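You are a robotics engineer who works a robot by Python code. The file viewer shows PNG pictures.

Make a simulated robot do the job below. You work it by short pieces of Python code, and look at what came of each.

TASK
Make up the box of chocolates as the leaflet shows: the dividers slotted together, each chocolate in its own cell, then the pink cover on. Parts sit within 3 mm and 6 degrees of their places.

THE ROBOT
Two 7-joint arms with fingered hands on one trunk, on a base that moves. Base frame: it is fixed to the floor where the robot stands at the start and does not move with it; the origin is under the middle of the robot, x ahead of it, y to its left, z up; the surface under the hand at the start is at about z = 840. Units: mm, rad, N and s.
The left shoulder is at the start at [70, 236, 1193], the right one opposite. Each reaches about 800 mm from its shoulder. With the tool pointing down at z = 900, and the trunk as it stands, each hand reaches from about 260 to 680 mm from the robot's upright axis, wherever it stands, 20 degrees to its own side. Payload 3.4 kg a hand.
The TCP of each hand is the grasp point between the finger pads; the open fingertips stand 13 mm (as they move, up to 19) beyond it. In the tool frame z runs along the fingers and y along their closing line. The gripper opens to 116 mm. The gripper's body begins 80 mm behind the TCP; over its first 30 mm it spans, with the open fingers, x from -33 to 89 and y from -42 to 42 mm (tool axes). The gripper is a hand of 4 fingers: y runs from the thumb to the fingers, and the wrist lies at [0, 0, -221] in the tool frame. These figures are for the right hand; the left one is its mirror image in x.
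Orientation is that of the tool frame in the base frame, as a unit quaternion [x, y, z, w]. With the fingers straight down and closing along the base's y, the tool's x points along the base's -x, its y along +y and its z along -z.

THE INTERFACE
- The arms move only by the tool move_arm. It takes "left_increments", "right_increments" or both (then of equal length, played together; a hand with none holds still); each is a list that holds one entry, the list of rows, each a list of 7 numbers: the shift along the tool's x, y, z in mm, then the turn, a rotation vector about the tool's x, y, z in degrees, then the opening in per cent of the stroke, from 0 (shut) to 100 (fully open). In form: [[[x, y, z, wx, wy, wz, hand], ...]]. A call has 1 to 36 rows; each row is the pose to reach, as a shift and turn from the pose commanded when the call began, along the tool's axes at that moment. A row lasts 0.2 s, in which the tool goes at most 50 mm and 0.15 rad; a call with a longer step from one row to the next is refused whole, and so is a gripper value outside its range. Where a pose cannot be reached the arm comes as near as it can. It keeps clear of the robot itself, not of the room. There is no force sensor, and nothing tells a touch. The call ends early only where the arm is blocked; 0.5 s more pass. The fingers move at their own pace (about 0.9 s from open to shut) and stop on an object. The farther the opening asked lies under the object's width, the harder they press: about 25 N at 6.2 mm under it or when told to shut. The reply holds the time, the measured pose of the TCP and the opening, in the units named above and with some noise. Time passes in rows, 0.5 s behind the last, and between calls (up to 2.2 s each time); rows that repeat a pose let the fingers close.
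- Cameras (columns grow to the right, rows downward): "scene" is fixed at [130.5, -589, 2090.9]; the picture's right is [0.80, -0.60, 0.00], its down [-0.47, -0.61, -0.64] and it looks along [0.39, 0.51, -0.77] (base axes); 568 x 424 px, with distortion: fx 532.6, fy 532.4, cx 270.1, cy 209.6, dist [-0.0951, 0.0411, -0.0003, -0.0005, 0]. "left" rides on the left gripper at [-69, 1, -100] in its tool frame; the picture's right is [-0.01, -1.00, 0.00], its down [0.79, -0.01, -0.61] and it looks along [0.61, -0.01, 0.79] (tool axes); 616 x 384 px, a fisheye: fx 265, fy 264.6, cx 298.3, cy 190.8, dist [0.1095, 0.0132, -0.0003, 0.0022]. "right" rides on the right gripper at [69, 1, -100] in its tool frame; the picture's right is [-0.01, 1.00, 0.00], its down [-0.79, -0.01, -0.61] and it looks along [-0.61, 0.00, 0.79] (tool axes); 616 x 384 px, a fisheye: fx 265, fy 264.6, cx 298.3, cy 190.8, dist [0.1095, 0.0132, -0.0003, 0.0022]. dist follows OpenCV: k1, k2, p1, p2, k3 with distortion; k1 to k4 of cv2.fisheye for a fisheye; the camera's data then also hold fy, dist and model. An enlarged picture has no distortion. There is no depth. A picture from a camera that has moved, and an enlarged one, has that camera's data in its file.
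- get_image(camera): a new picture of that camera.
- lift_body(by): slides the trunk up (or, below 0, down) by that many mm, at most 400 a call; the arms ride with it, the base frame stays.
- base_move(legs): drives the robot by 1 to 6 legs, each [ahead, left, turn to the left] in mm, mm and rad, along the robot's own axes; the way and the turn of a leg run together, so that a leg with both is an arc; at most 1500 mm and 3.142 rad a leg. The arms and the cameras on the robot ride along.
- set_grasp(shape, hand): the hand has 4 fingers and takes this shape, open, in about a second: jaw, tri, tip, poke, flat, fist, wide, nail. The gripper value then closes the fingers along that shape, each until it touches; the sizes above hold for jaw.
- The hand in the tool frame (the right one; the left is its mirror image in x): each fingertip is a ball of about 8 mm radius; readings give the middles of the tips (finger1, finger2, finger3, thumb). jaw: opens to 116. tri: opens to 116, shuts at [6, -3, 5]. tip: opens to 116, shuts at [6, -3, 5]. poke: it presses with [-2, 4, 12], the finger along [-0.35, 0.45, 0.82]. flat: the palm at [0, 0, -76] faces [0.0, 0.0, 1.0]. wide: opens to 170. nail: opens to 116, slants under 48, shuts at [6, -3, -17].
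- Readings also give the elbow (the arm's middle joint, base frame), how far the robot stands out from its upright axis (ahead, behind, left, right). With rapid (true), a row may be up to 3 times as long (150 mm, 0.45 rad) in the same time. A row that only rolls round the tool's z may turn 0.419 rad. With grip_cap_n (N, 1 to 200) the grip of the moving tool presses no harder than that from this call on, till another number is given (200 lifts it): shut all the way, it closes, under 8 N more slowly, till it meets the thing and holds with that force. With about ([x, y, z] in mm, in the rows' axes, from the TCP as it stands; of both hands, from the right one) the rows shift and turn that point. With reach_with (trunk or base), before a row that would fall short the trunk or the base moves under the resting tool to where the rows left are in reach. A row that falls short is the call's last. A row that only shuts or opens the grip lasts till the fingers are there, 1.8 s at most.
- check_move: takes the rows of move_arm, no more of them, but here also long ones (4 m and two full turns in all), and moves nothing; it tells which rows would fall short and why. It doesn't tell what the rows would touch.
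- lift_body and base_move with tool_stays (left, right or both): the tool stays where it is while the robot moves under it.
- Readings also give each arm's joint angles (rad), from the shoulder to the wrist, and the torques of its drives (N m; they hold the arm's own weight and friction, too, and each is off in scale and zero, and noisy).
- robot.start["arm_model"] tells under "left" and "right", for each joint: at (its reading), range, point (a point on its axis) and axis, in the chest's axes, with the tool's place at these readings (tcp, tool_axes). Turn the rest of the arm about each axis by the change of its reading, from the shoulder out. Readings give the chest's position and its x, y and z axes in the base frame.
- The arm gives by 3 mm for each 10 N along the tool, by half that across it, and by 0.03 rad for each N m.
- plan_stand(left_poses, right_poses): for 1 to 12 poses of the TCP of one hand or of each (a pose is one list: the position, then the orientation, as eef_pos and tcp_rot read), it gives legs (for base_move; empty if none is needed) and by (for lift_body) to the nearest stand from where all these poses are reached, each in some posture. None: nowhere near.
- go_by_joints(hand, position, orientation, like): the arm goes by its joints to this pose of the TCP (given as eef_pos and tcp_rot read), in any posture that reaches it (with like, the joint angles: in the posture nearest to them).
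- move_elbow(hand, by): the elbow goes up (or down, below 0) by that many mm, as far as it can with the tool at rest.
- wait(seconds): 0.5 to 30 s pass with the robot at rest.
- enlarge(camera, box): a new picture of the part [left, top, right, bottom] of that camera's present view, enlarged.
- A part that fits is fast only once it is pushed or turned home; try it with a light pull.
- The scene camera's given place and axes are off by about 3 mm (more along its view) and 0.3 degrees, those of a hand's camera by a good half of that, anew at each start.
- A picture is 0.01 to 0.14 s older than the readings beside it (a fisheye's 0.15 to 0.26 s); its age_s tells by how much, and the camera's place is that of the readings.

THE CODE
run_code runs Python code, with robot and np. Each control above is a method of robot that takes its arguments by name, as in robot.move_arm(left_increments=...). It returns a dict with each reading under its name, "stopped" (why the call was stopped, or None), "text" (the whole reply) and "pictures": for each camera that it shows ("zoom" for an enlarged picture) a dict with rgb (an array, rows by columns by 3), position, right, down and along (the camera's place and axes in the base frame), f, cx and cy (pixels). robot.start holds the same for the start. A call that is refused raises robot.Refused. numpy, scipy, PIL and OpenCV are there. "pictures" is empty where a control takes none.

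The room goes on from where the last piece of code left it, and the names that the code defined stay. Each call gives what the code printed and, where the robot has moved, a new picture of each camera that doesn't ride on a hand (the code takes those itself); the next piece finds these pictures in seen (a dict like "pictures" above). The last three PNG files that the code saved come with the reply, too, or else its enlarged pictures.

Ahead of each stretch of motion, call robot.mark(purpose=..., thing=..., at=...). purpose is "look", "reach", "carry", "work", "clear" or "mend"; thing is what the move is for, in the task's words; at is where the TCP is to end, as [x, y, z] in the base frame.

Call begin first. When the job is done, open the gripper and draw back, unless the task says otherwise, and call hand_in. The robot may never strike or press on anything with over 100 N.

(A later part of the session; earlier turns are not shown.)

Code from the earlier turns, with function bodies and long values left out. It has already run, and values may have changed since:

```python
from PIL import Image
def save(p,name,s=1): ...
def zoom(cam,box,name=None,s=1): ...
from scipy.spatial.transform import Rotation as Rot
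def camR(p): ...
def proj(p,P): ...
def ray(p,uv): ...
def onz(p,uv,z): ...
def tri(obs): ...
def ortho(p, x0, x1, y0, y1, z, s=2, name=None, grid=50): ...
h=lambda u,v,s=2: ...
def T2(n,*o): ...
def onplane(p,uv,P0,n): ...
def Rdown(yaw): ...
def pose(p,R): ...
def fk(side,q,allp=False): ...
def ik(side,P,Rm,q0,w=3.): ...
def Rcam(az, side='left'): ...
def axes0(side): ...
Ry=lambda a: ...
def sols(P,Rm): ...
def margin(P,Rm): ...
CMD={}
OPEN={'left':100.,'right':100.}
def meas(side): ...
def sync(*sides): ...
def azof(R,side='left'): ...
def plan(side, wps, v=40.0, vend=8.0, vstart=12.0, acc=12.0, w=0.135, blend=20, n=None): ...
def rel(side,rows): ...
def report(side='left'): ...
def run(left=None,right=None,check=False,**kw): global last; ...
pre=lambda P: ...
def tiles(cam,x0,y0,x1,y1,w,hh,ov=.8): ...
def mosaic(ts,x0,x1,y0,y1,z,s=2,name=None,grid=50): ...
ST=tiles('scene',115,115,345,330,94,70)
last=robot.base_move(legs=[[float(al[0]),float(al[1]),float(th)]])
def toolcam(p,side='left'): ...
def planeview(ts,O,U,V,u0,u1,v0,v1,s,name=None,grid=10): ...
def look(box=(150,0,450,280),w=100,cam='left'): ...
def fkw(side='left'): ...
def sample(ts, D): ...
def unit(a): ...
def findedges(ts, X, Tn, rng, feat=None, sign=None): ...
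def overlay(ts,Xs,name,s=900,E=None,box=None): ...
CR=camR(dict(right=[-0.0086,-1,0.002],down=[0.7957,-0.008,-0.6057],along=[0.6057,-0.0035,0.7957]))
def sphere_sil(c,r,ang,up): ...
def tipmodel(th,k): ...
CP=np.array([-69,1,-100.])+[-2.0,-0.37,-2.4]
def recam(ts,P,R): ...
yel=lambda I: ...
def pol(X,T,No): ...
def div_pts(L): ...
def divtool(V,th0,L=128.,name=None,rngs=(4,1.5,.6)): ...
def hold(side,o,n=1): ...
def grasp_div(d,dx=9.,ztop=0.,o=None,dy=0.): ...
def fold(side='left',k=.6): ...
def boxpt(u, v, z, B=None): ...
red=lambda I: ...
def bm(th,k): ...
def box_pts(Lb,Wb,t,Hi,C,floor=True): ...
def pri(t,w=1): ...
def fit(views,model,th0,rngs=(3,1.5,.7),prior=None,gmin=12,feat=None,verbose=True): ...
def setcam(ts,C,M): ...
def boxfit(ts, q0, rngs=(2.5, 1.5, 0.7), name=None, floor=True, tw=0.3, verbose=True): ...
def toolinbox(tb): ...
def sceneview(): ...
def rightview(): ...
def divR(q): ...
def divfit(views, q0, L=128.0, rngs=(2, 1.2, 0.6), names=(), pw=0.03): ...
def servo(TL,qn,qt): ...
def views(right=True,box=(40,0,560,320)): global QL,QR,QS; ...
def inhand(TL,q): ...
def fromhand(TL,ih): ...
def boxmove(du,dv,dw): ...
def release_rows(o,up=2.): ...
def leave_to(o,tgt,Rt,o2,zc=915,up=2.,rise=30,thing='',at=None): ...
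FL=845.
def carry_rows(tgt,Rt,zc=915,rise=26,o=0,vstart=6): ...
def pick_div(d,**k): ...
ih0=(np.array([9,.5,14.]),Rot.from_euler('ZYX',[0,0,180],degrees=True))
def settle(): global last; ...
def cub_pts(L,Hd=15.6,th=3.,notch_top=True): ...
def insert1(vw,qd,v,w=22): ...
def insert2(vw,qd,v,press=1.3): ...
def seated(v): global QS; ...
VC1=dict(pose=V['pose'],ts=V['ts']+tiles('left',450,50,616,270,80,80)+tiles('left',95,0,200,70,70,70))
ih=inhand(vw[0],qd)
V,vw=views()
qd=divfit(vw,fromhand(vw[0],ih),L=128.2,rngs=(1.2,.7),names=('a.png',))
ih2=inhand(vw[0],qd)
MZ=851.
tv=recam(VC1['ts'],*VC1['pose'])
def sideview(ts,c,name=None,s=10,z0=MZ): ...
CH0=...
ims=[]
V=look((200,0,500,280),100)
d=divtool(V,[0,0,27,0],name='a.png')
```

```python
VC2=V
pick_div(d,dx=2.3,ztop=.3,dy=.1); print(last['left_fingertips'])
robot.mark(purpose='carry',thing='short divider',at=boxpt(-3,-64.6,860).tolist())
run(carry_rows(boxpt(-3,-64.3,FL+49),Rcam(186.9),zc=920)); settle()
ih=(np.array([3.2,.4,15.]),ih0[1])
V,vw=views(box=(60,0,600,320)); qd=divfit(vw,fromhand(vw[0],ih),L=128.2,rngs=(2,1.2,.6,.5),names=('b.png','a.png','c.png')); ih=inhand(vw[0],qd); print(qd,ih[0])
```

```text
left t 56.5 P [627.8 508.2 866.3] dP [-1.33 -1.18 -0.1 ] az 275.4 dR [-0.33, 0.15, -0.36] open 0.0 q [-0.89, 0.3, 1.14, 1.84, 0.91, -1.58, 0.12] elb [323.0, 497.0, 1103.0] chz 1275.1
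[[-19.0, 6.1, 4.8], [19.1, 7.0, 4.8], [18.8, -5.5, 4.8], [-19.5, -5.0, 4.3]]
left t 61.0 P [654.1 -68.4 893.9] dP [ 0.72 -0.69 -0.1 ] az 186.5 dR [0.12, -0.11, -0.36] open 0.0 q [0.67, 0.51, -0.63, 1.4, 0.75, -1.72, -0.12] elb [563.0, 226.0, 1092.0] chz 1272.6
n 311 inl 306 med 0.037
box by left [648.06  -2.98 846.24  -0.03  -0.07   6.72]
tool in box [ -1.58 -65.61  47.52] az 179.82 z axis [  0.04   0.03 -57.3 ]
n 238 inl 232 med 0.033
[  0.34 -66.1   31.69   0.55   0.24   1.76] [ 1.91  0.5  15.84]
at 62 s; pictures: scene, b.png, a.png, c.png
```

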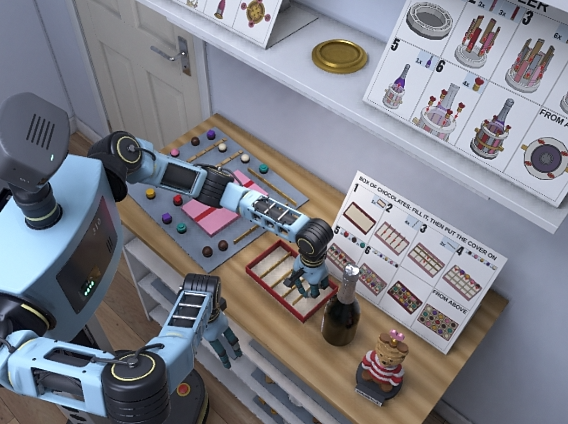

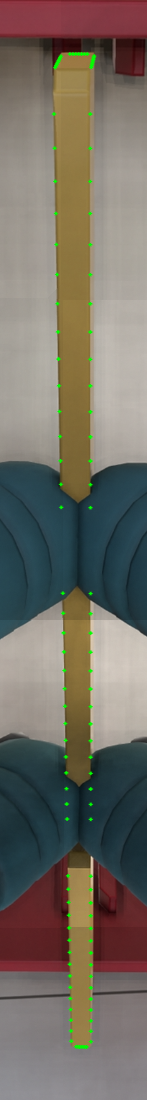

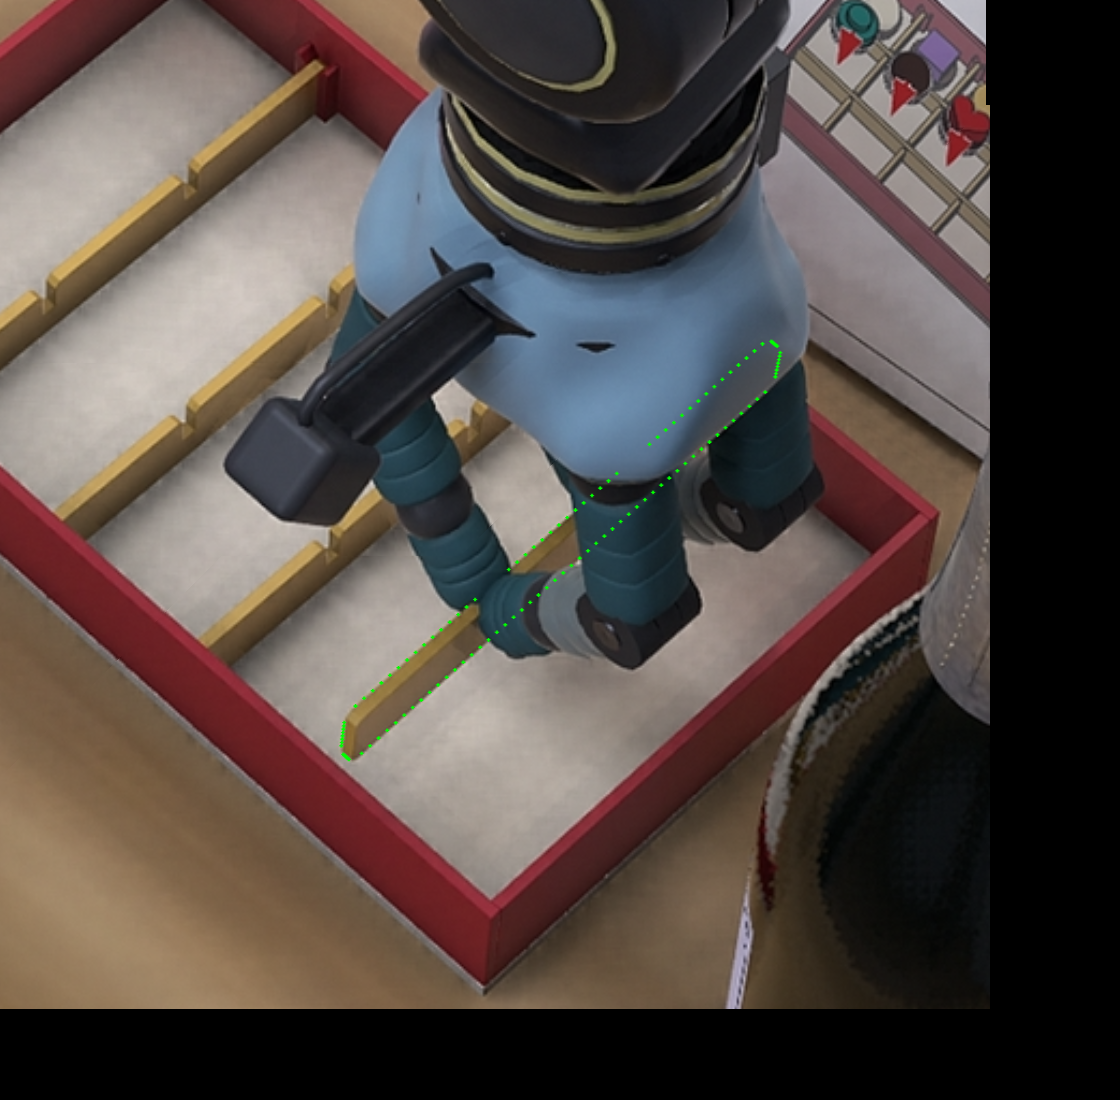

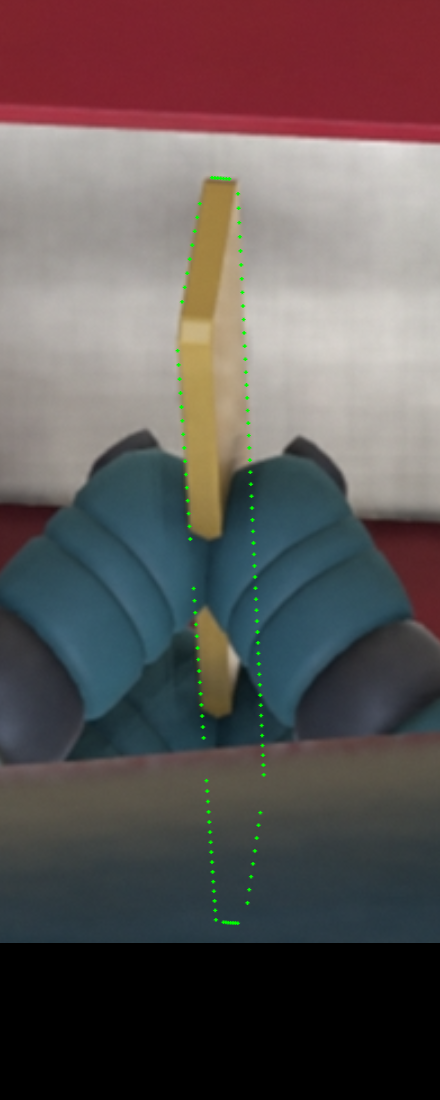

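```python
insert1(vw,qd,-64.6); settle()
V,vw=views(box=(60,0,600,320)); qd=divfit(vw,fromhand(vw[0],ih),L=128.2,rngs=(1.2,.7),names=('a.png',)); ih2=inhand(vw[0],qd); print(qd,ih2[0])
if qd[2]<24.5 and abs(qd[4])<1 and abs(qd[1]+64.6)<1.3 and np.linalg.norm(ih2[0]-ih[0])<1.3:
    insert2(vw,qd,-64.6); seated(-64.6)
```

```text
left t 62.9 P [651.9 -65.9 883.7] dP [-0.85  0.06 -0.59] az 186.1 dR [0.02, -0.15, -0.28] open 0.0 q [0.64, 0.52, -0.63, 1.41, 0.74, -1.68, -0.13] elb [558.0, 230.0, 1088.0] chz 1272.6
n 315 inl 309 med 0.039
box by left [648.08  -3.45 845.61  -0.05  -0.06   6.58]
tool in box [ -2.42 -63.33  37.43] az 179.50 z axis [  0.34  -1.   -57.29]
n 224 inl 186 med 0.063
[ -0.44 -64.34  21.65  -0.05   0.06  -0.46] [ 1.9   0.72 15.8 ]
left t 64.8 P [651.7 -67.  868.6] dP [-1.26 -0.78  7.26] az 186.2 dR [-0.08, -0.5, -0.19] open 0.0 q [0.63, 0.5, -0.64, 1.37, 0.72, -1.63, -0.14] elb [556.0, 227.0, 1086.0] chz 1272.6
box [645.82  -4.46 841.85  -0.06   0.16   7.14]
at 65 s; pictures: scene, a.png, b.png
```

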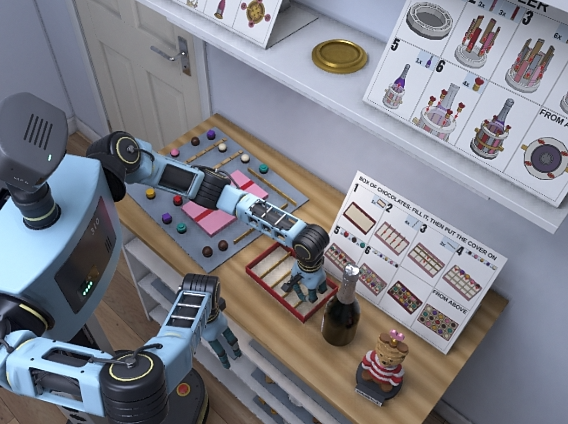

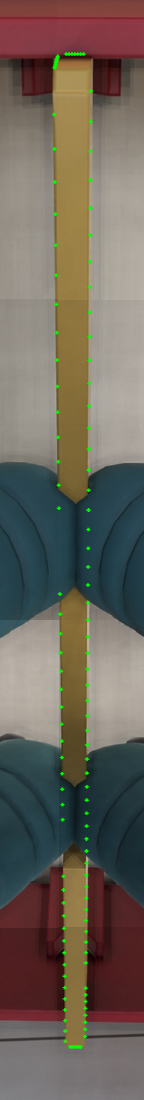

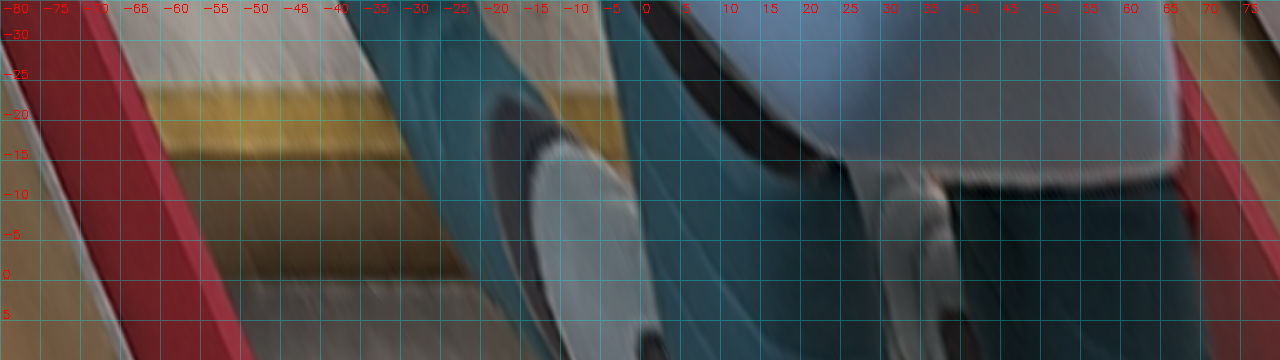

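```python
settle(); report(); print(last['left_joint torques'],last['left_fingertips'])
V,vw=views(box=(60,0,600,330)); save(V['p'],'a.png',2)
zoom('left',[255,190,345,300],'b.png',1.5); zoom('right',[230,240,330,330],'c.png',1.5)
```

```text
left t 65.3 P [651.8 -67.1 868.6] dP [-1.16 -0.88  7.26] az 186.1 dR [-0.07, -0.62, -0.3] open 0.0 q [0.63, 0.5, -0.64, 1.37, 0.72, -1.63, -0.14] elb [556.0, 227.0, 1086.0] chz 1272.5
[2.89, 1.23, -0.65, -0.23, 0.54, 0.03, 0.09] [[-18.8, 3.9, 1.5], [18.3, 3.1, 3.4], [18.7, -3.0, 1.5], [-18.0, -2.4, 2.5]]
n 301 inl 281 med 0.041
box by left [647.32  -3.1  846.35   0.03  -0.21   7.  ]
tool in box [ -3.27 -64.06  22.27] az 179.09 z axis [  0.63  -1.22 -57.28]
at 65 s; pictures: scene, a.png, b.png, c.png
```

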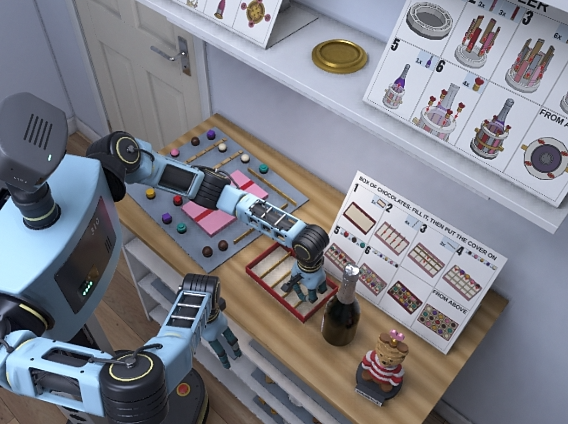

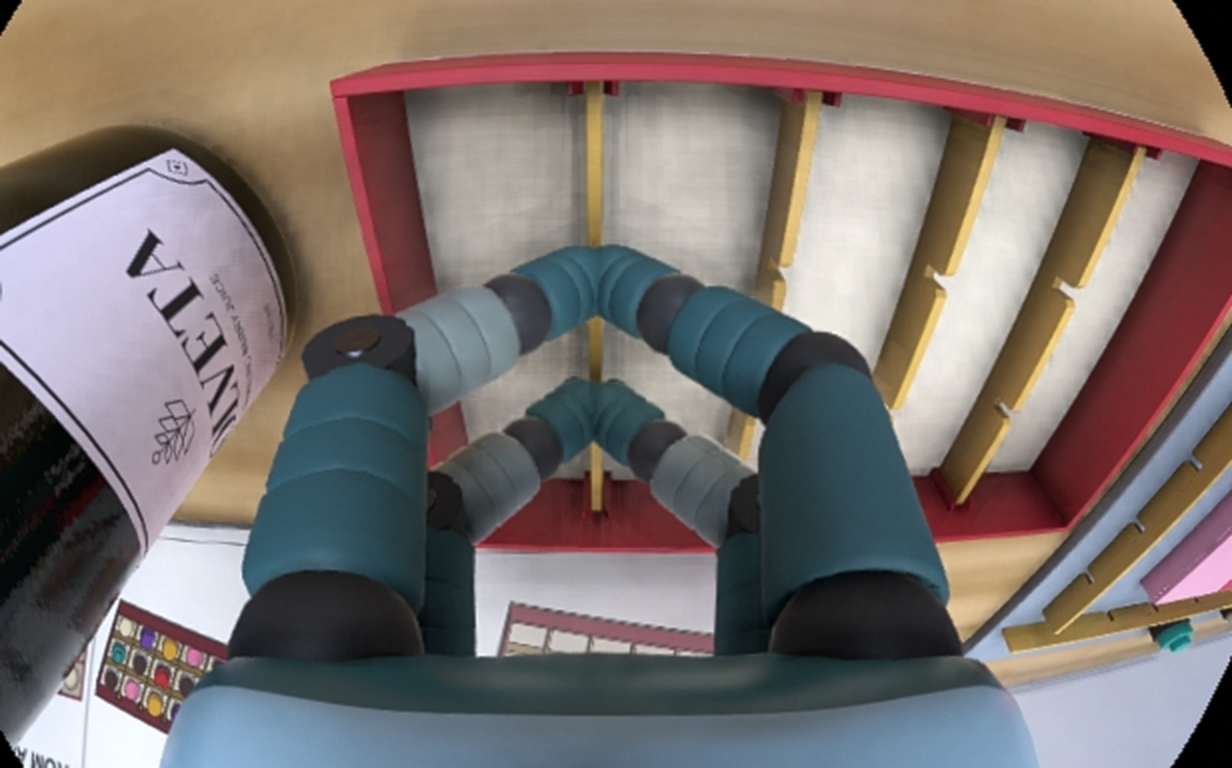

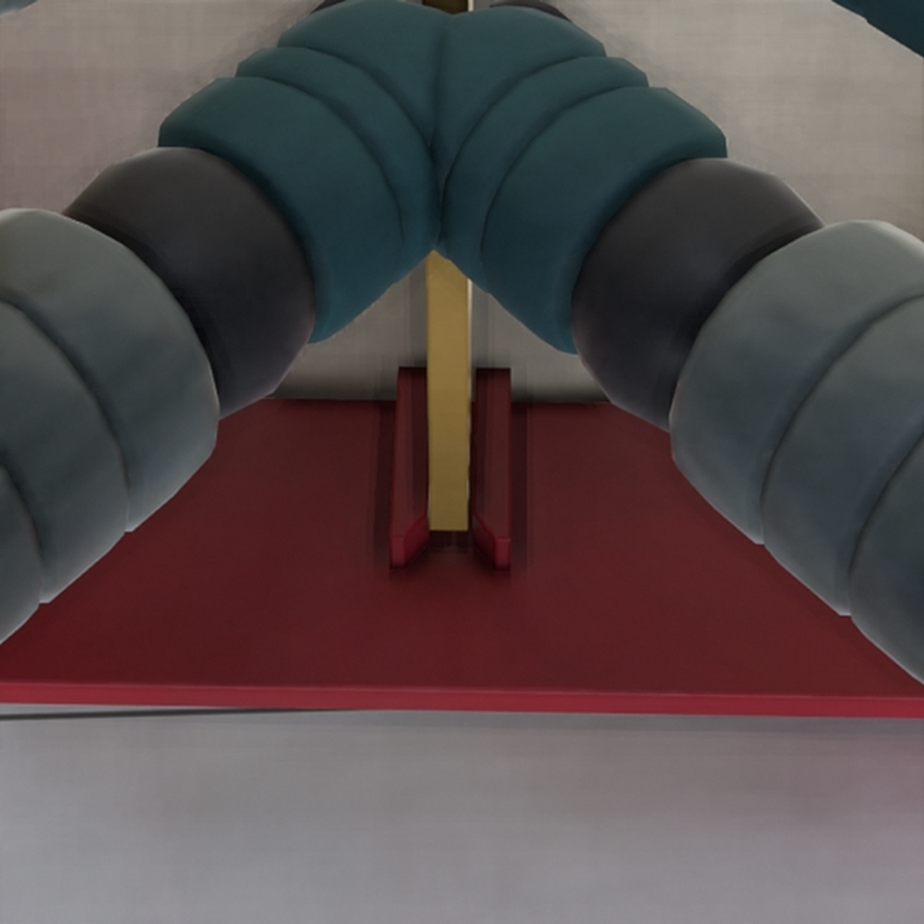

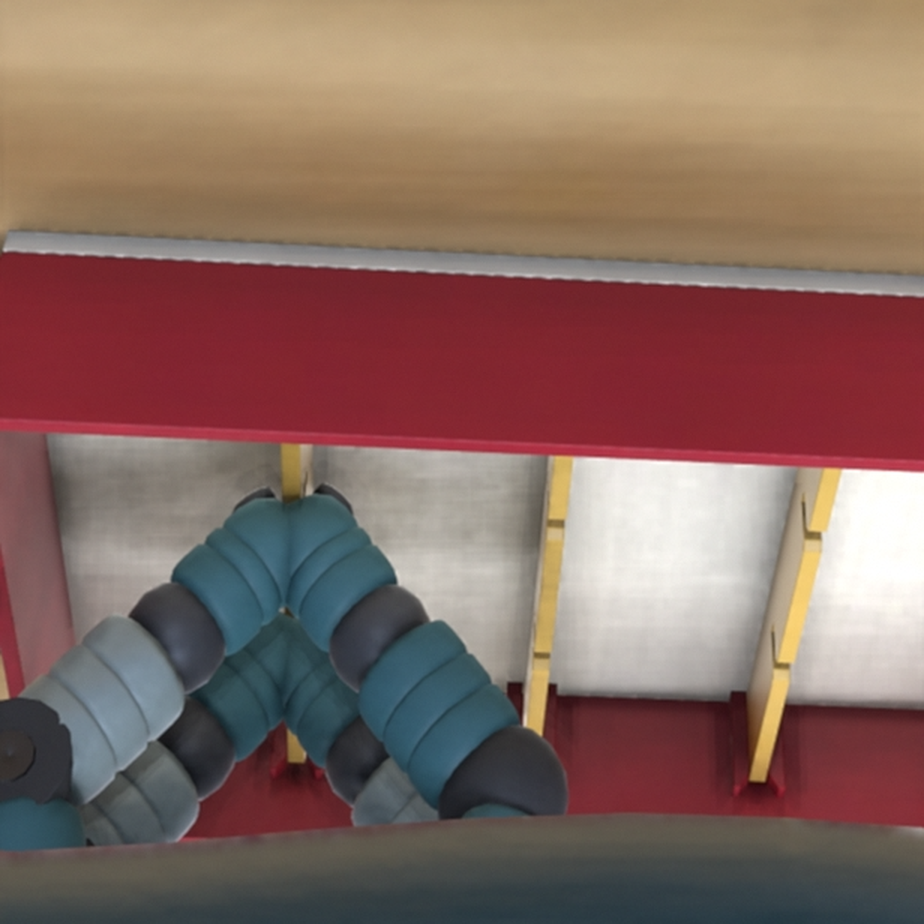

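```python
robot.mark(purpose='reach',thing='long divider',at=[726,206,865])
P,R=CMD['left']; 
rows=[(P+[0,0,5],R,0),(P+[0,0,11],R,2)]
keep=CMD['left']; CMD['left']=rows[-1][:2]; OPEN['left']=2
rows+=plan('left',[(P+[0,0,36],R,8),(P+[3,25,54],Rcam(186),11),([722,180,913],Rcam(185.8),11),([726.4,206.1,890],Rcam(185.8),11)],vstart=8,vend=6,blend=14)
CMD['left']=keep; run(rows); settle()
V=look((230,0,370,320),100); save(V['p'],'b.png',2)
def longtool(V,th0,name=None):
    X0,T0,N0=div_pts(214.4); k=(X0[:,0]+th0[0]>-72); X0,T0,N0=X0[k],T0[k],N0[k]
    def m(th,k):
        R=Rot.from_euler('z',th[3],degrees=True); X=(R.apply(X0)+th[:3]-CP)@CR.T; T=R.apply(T0)@CR.T
        return X,T,pol(X,T,R.apply(N0)@CR.T)
    th,E=fit([V['ts']],m,th0,(4,1.5,.6),feat=yel,gmin=10,prior=lambda t:np.array([(t[0]-th0[0])*.02,(t[2]-th0[2])*3]))
    tt=recam(V['ts'],np.zeros(3),Rot.identity()); planeview(tt,[0,0,th[2]],[1,0,0],[0,1,0],-80,100,-25,25,7,name,10)
    return th
d=longtool(V,[-21.5,0,V['pose'][0][2]-866.5,0],'a.png'); print(d,V['pose'][0]+V['pose'][1].apply(d[:3]))
zoom('scene',[245,232,345,327],'c.png',2);
```

```text
left t 68.5 P [726.8 205.4 891.5] dP [ 0.4 -0.7  1.5] az 185.6 dR [-0.1, -0.23, -0.18] open 12.4 q [-0.41, 1.22, 0.16, 1.81, 1.18, -1.39, -0.41] elb [554.0, 450.0, 1180.0] chz 1272.5
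n 109 inl 109 med 0.011
[-25.23  -0.12  25.1    0.25] [701.83 202.96 866.35]
at 69 s; pictures: scene, b.png, a.png, c.png
```

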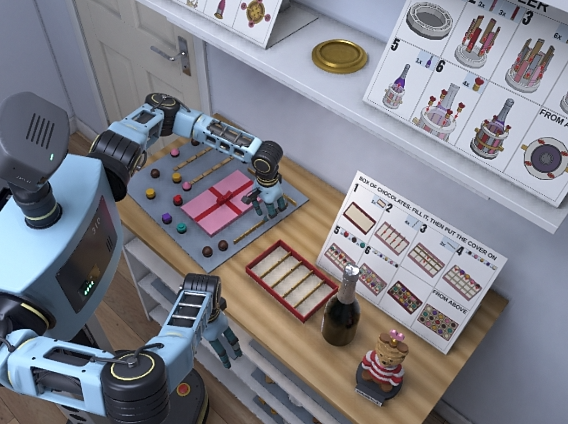

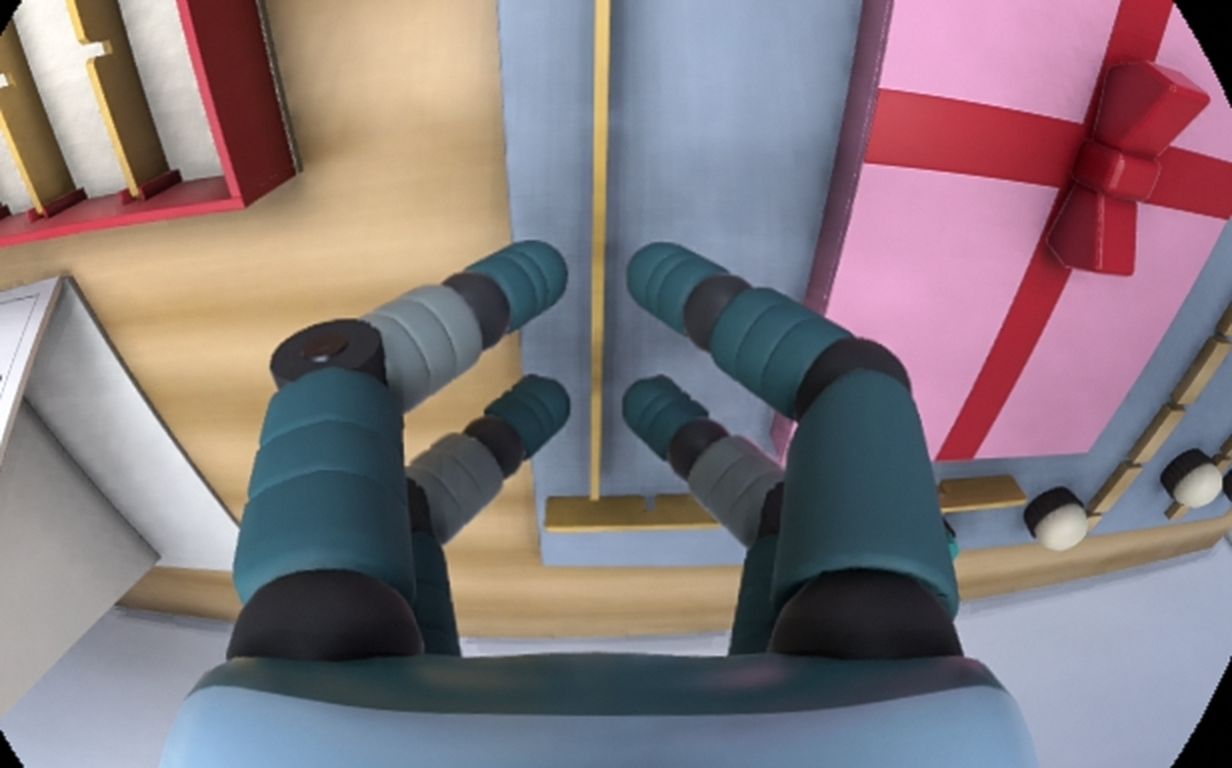

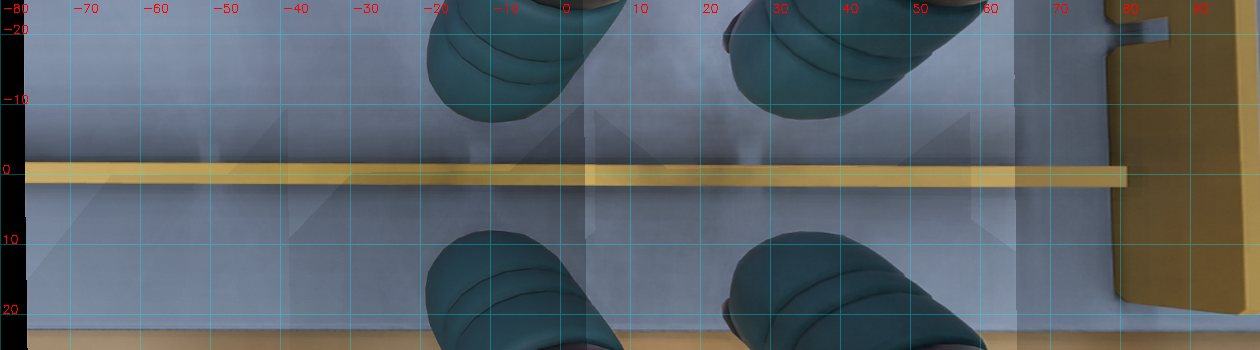

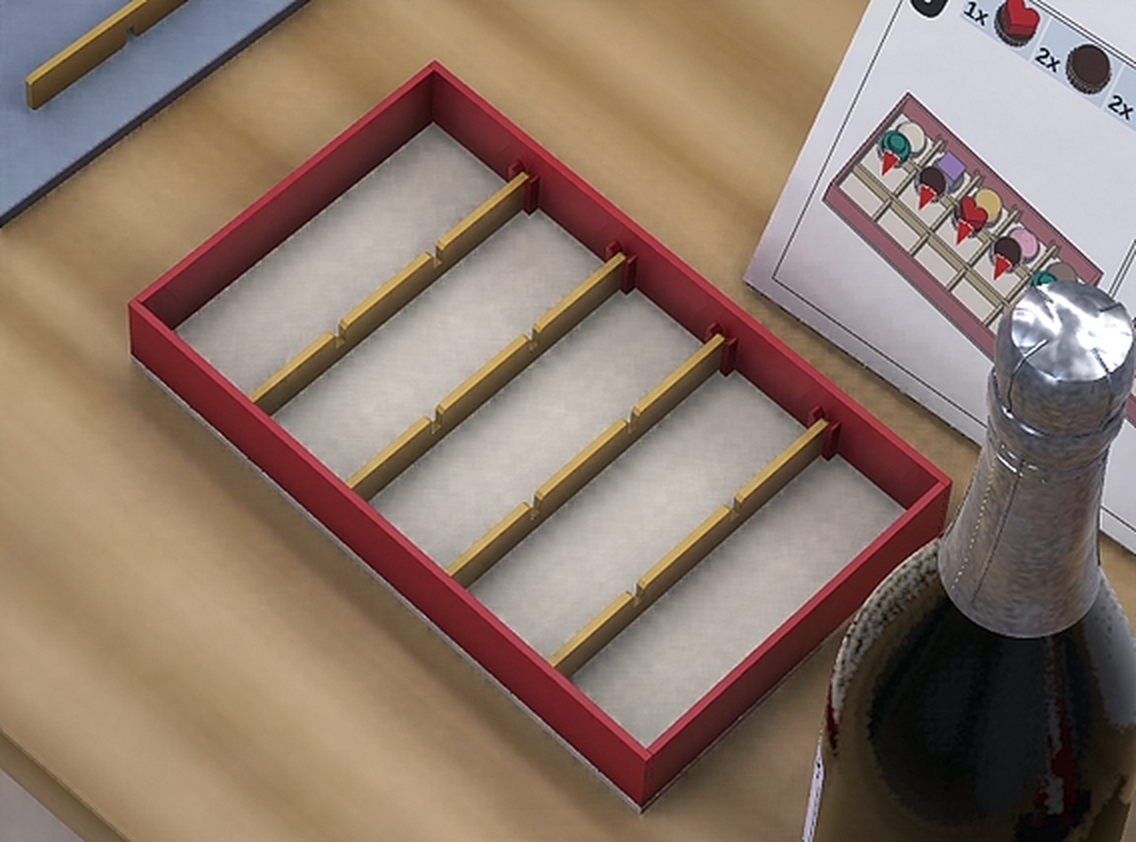

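```python
def pick_div(d,cap=12,**k):
    rows=grasp_div(d,**k); P,R,o=rows[-1]; run(rows+[(P,R,o),(P,R,0)],grip_cap_n=cap)
VC3=dict(pose=V['pose'],ts=tiles('left',420,0,616,240,90,90))
pick_div(d,dx=-21.55,ztop=-1.2,dy=.2); print(last['left_fingertips'])
BOX=np.array([648.3,-3.3,7.0]); QL=np.array([647.6,-3.1,846.2,0,-.1,7.0])
robot.mark(purpose='carry',thing='long divider',at=boxpt(21.55,21.55,860).tolist())
run(carry_rows(boxpt(21.55,21.55,FL+50),Rcam(277.1),zc=915)); settle()
ih=(np.array([-21.55,.3,14.]),ih0[1])
V,vw=views(box=(100,0,500,330)); qd=divfit(vw,fromhand(vw[0],ih),L=214.4,rngs=(3,1.5,.8,.5),names=('b.png','a.png','c.png')); ih=inhand(vw[0],qd); print(qd,ih[0])
```

```text
left t 71.4 P [723.3 204.7 862.3] dP [ 0.58 -1.26 -1.4 ] az 185.6 dR [0.02, -0.34, 0.06] open 0.0 q [-0.35, 1.18, 0.05, 1.77, 1.13, -1.34, -0.42] elb [553.0, 450.0, 1166.0] chz 1272.4
[[-19.2, 6.8, 4.2], [19.5, 6.7, 4.2], [18.9, -7.1, 3.7], [-17.4, -6.0, 4.6]]
left t 75.3 P [665.6  19.9 894.9] dP [-1.46 -0.82 -0.1 ] az 276.7 dR [-0.15, -0.17, -0.37] open 0.0 q [0.35, 0.64, -0.34, 1.68, 0.72, -1.79, 1.35] elb [543.0, 298.0, 1073.0] chz 1272.1
n 182 inl 176 med 0.039
box by left [649.37  -3.64 845.98   0.02  -0.03   7.21]
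tool in box [19.46 21.88 48.71] az 270.01 z axis [  0.03  -0.26 -57.3 ]
n 351 inl 342 med 0.051
[19.89  0.24 36.58 90.83  0.62  1.34] [-21.59   0.42  12.23]
at 76 s; pictures: scene, b.png, a.png, c.png
```

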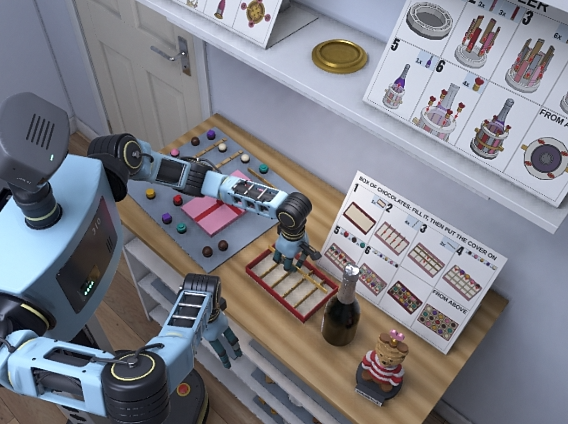

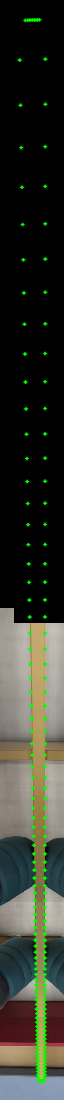

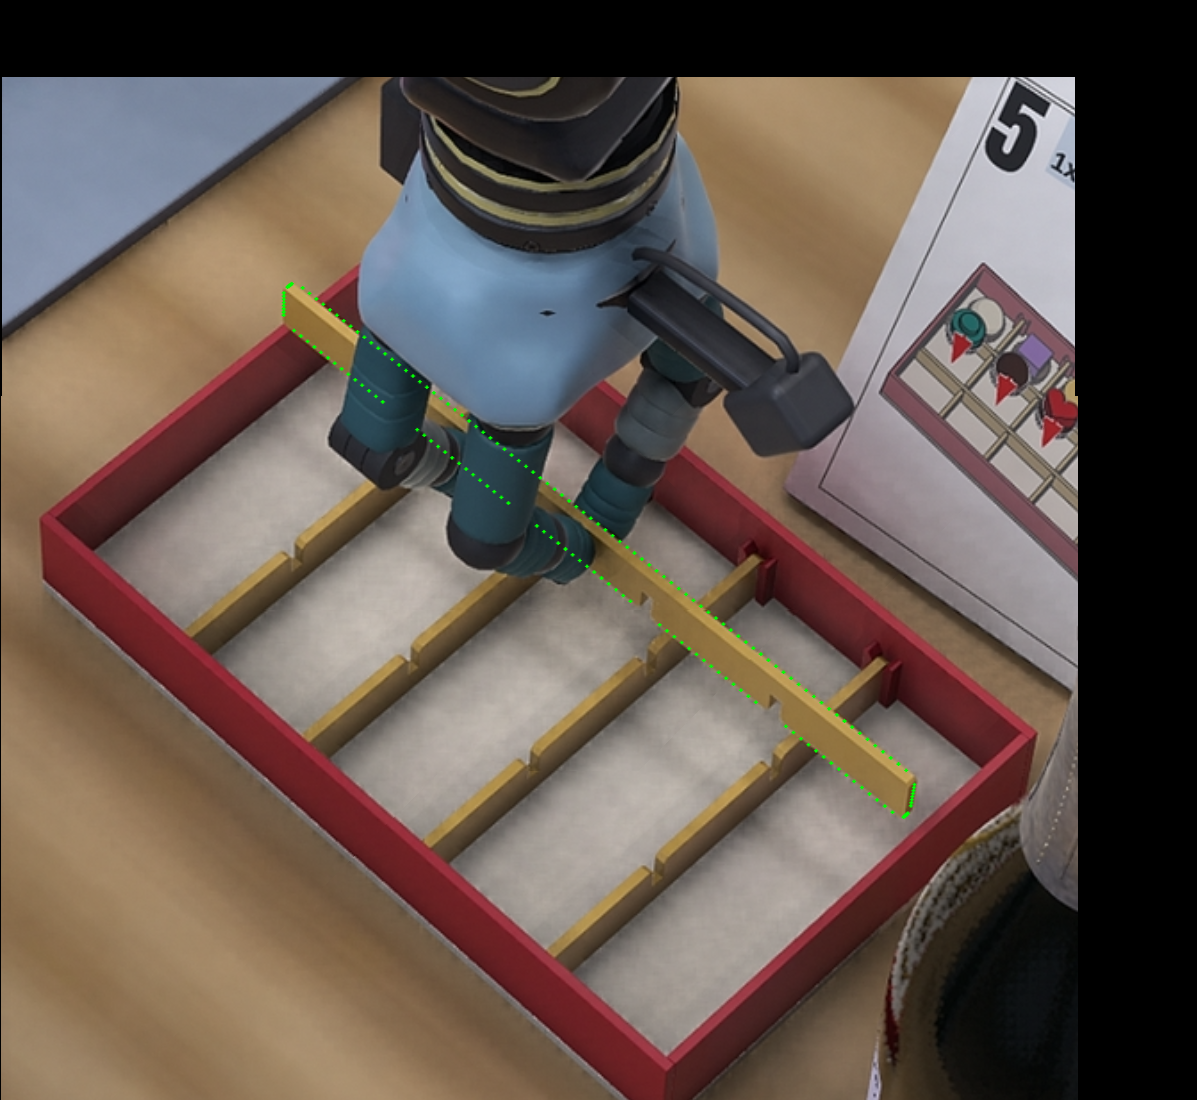

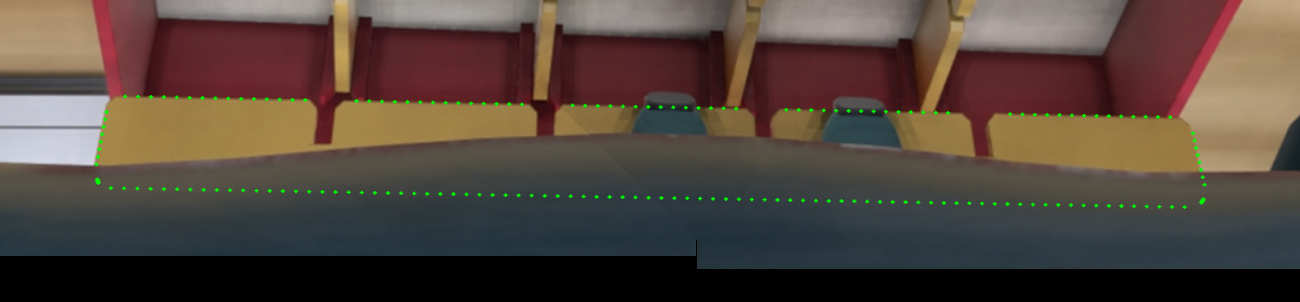

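```python
def linsert1(vw,qd,u,w=18.5):
    P1,R1=servo(vw[0],qd,[u,0,31.5,90,0,qd[5]*.3]); P2,R2=servo(vw[0],qd,[u,0,w,90,0,qd[5]*.3])
    run([(P1,R1,0),(P1+(P2-P1)*.15,R1,0),(P1+(P2-P1)*.45,R2,0),(P1+(P2-P1)*.8,R2,0),(P2,R2,0)])
linsert1(vw,qd,21.55); settle()
V,vw=views(box=(100,0,500,330)); qd=divfit(vw,fromhand(vw[0],ih),L=214.4,rngs=(1.5,.8,.5),names=(None,None,'c.png')); ih2=inhand(vw[0],qd); print(qd,ih2[0])
planeview(vw[0],[0,0,15],[0,1,0],[1,0,0],-60,115,-35,40,7,'a.png',5);
planeview(vw[1],[0,0,15],[0,1,0],[1,0,0],-115,115,-35,45,5.5,'b.png',5);
```

```text
left t 77.1 P [668.6  20.  877.7] dP [-0.25 -0.65  0.55] az 276.2 dR [0.04, 0.16, -0.11] open 0.0 q [0.35, 0.63, -0.36, 1.64, 0.69, -1.75, 1.33] elb [544.0, 297.0, 1066.0] chz 1272.1
n 189 inl 177 med 0.043
box by left [649.9   -4.49 847.22   0.24  -0.06   7.05]
tool in box [21.37 21.86 30.56] az 269.12 z axis [  0.69   0.45 -57.29]
n 429 inl 415 med 0.062
[21.82  0.23 18.26 89.91 -0.17 -0.01] [-21.72   0.63  12.14]
at 78 s; pictures: scene, c.png, a.png, b.png
```

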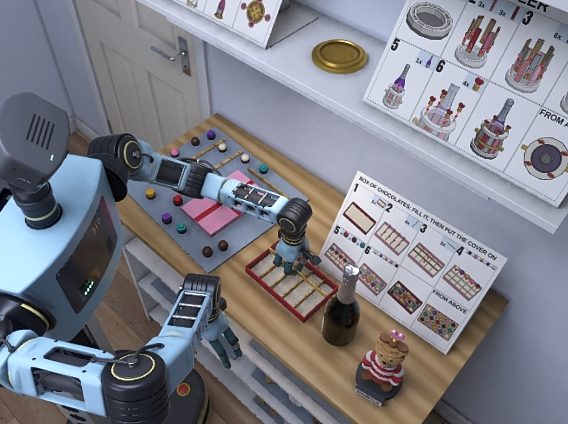

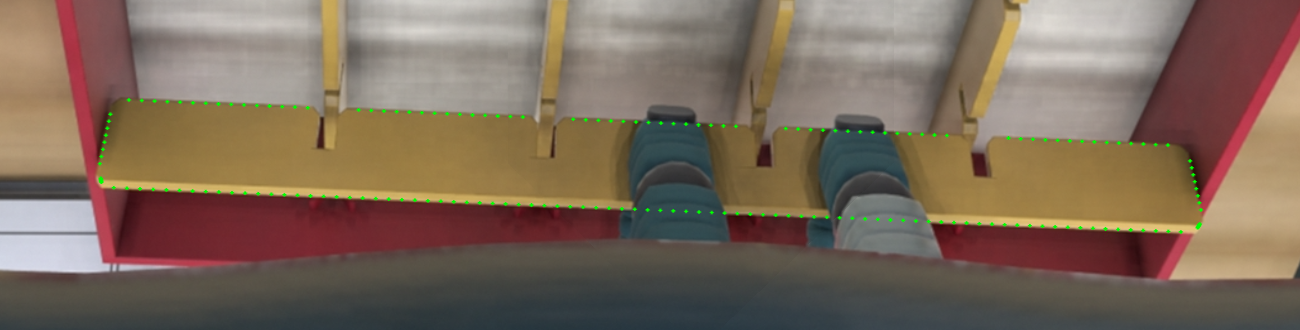

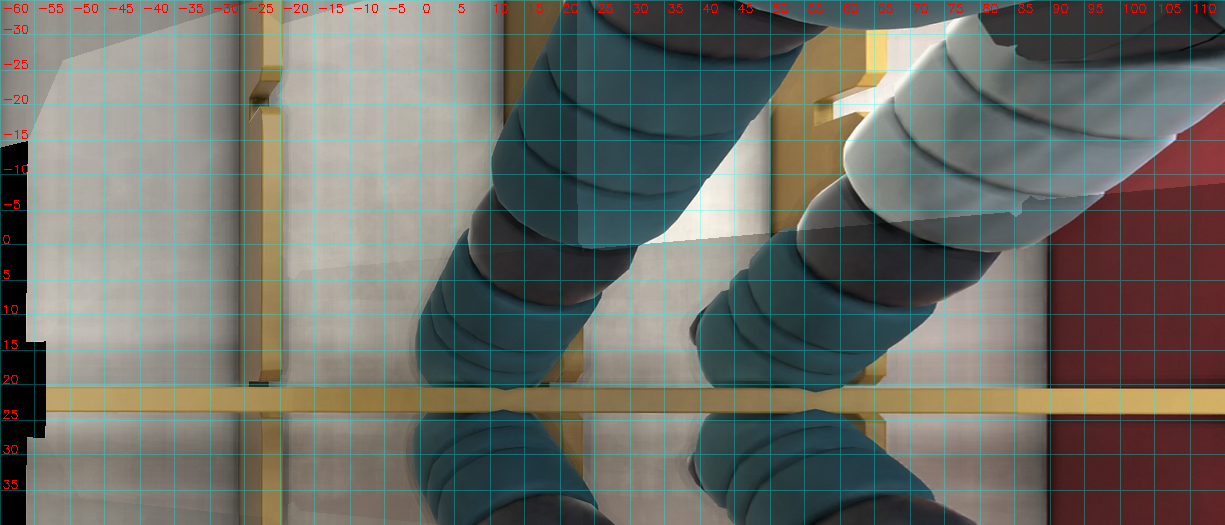

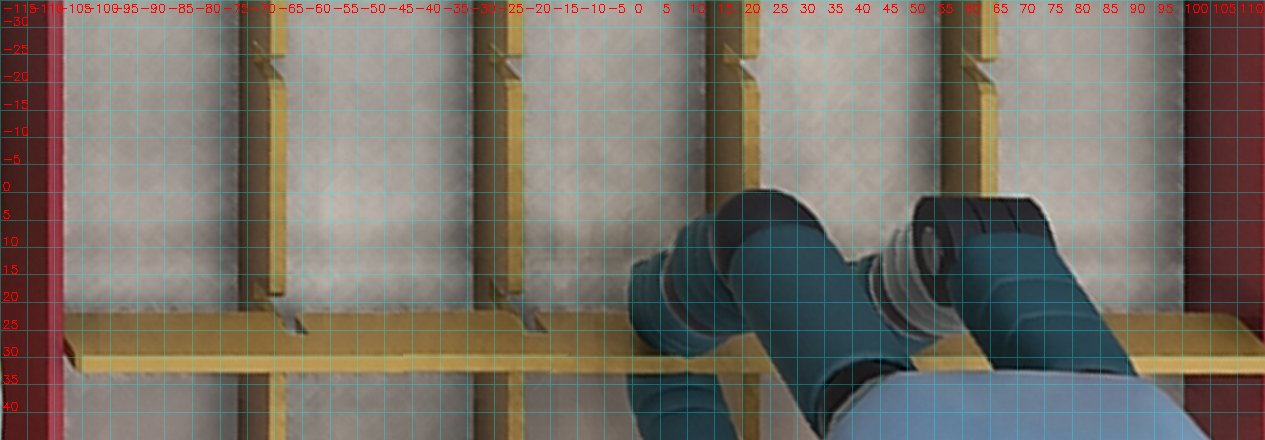

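```python
def linsert2(vw,qd,u,press=1.0):
    P,R=servo(vw[0],qd,[u,0,-press,90,0,qd[5]]); P0=CMD['left'][0]; A=P.copy(); A[2]=P0[2]-2
    robot.mark(purpose='work',thing='long divider',at=P.tolist())
    run(plan('left',[(A,R,0),(P,R,0)],v=5,vstart=2.5,vend=3,acc=2,blend=0))
linsert2(vw,qd,21.3); settle(); print(last['left_fingertips'])
V,vw=views(box=(100,0,500,330)); q0=qd.copy(); q0[2]=0; qd=divfit(vw,q0,L=214.4,rngs=(1.5,.8,.5),names=(None,'a.png','c.png')); print(qd,inhand(vw[0],qd)[0])
```

```text
left t 78.8 P [668.4  20.  860. ] dP [-0.   -0.45  2.18] az 276.2 dR [0.2, 0.18, -0.2] open 0.0 q [0.34, 0.61, -0.38, 1.6, 0.67, -1.7, 1.32] elb [539.0, 298.0, 1063.0] chz 1272.2
[[-19.2, 6.8, 4.2], [18.7, 5.5, 3.9], [18.9, -7.1, 3.7], [-17.4, -6.0, 4.6]]
n 118 inl 105 med 0.074
box by left [648.02  -8.39 845.77   3.    -1.14   4.88]
tool in box [22.94 27.23 12.32] az 271.31 z axis [ -0.64  -2.34 -57.25]
n 337 inl 294 med 0.062
[20.88 -0.27  0.03 90.1  -0.06  0.84] [-26.93  -2.53  13.43]
at 79 s; pictures: scene, a.png, c.png
```

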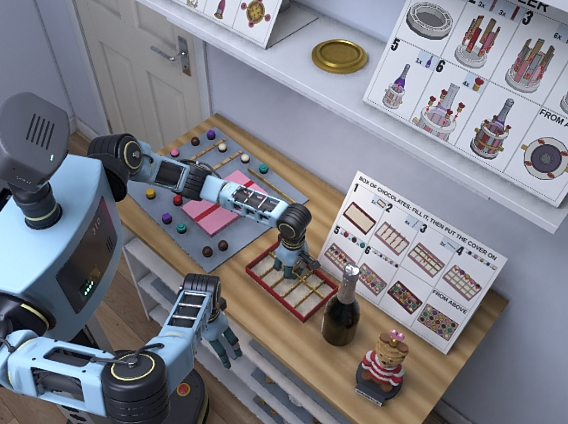

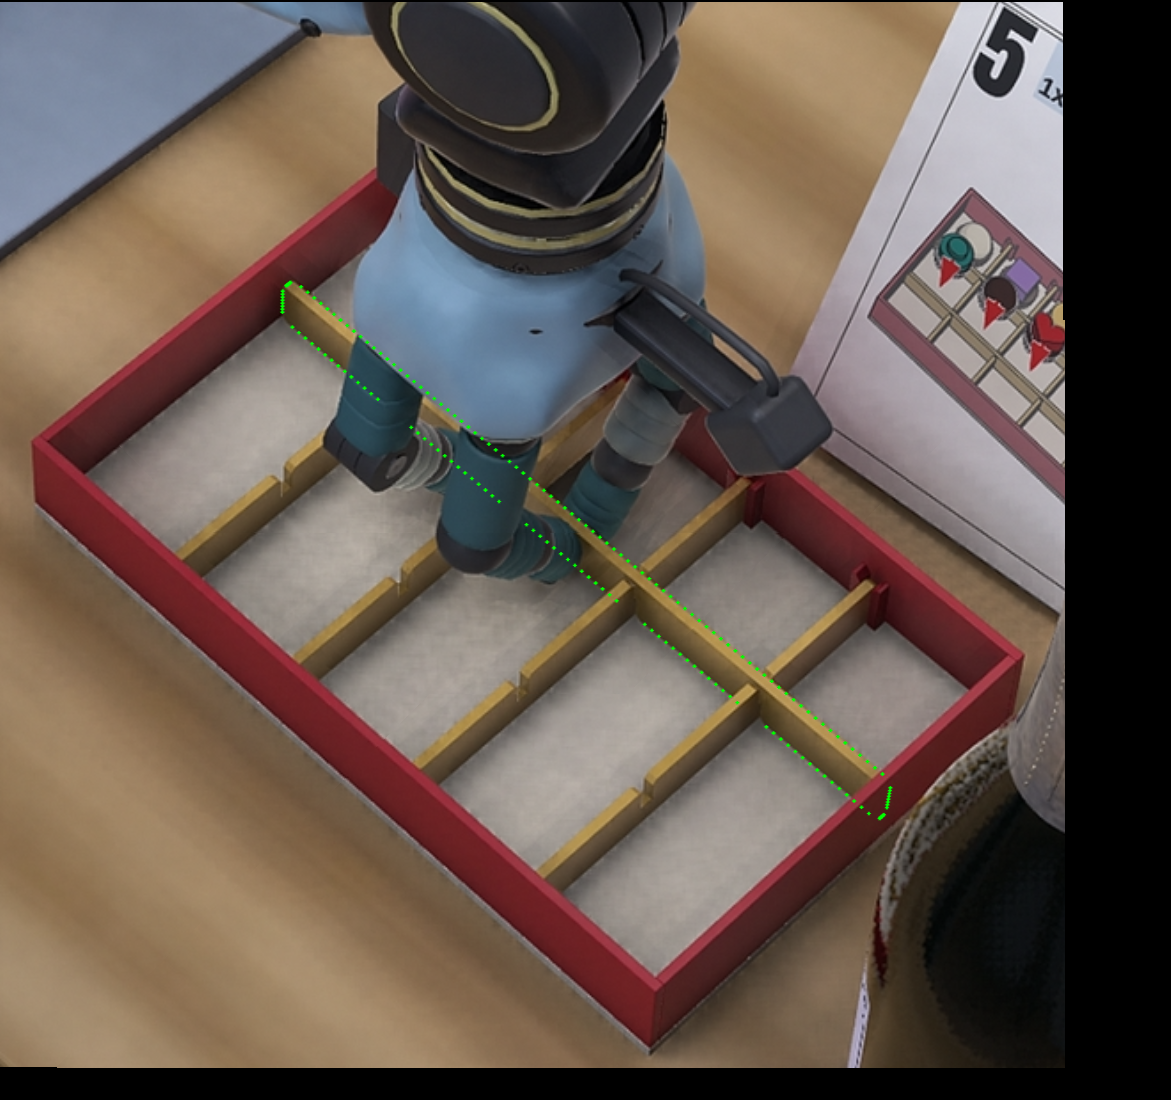

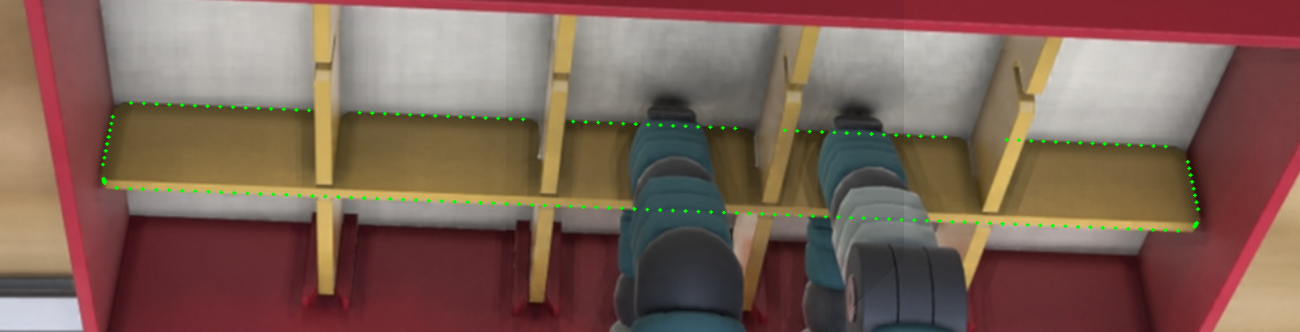

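```python
robot.mark(purpose='reach',thing='long divider',at=[810,322,865])
run(leave_to(11,[810.2,321.9,892],Rcam(277.7),9,up=2.6)); settle()
V=look((230,0,370,320),100); save(V['p'],'b.png',2)
d=longtool(V,[-21.5,0,V['pose'][0][2]-866.5,0],'a.png'); print(d,V['pose'][0]+V['pose'][1].apply(d[:3]))
```

```text
left t 82.7 P [810.3 320.6 892.4] dP [ 0.1 -1.3  0.4] az 277.7 dR [-0.17, 0.15, 0.0] open 12.2 q [-0.33, 0.99, 0.48, 1.42, 1.02, -1.56, 0.63] elb [529.0, 447.0, 1131.0] chz 1272.6
n 109 inl 109 med 0.010
[-20.69   1.77  25.9   -0.05] [814.66 300.05 866.55]
at 83 s; pictures: scene, b.png, a.png
```

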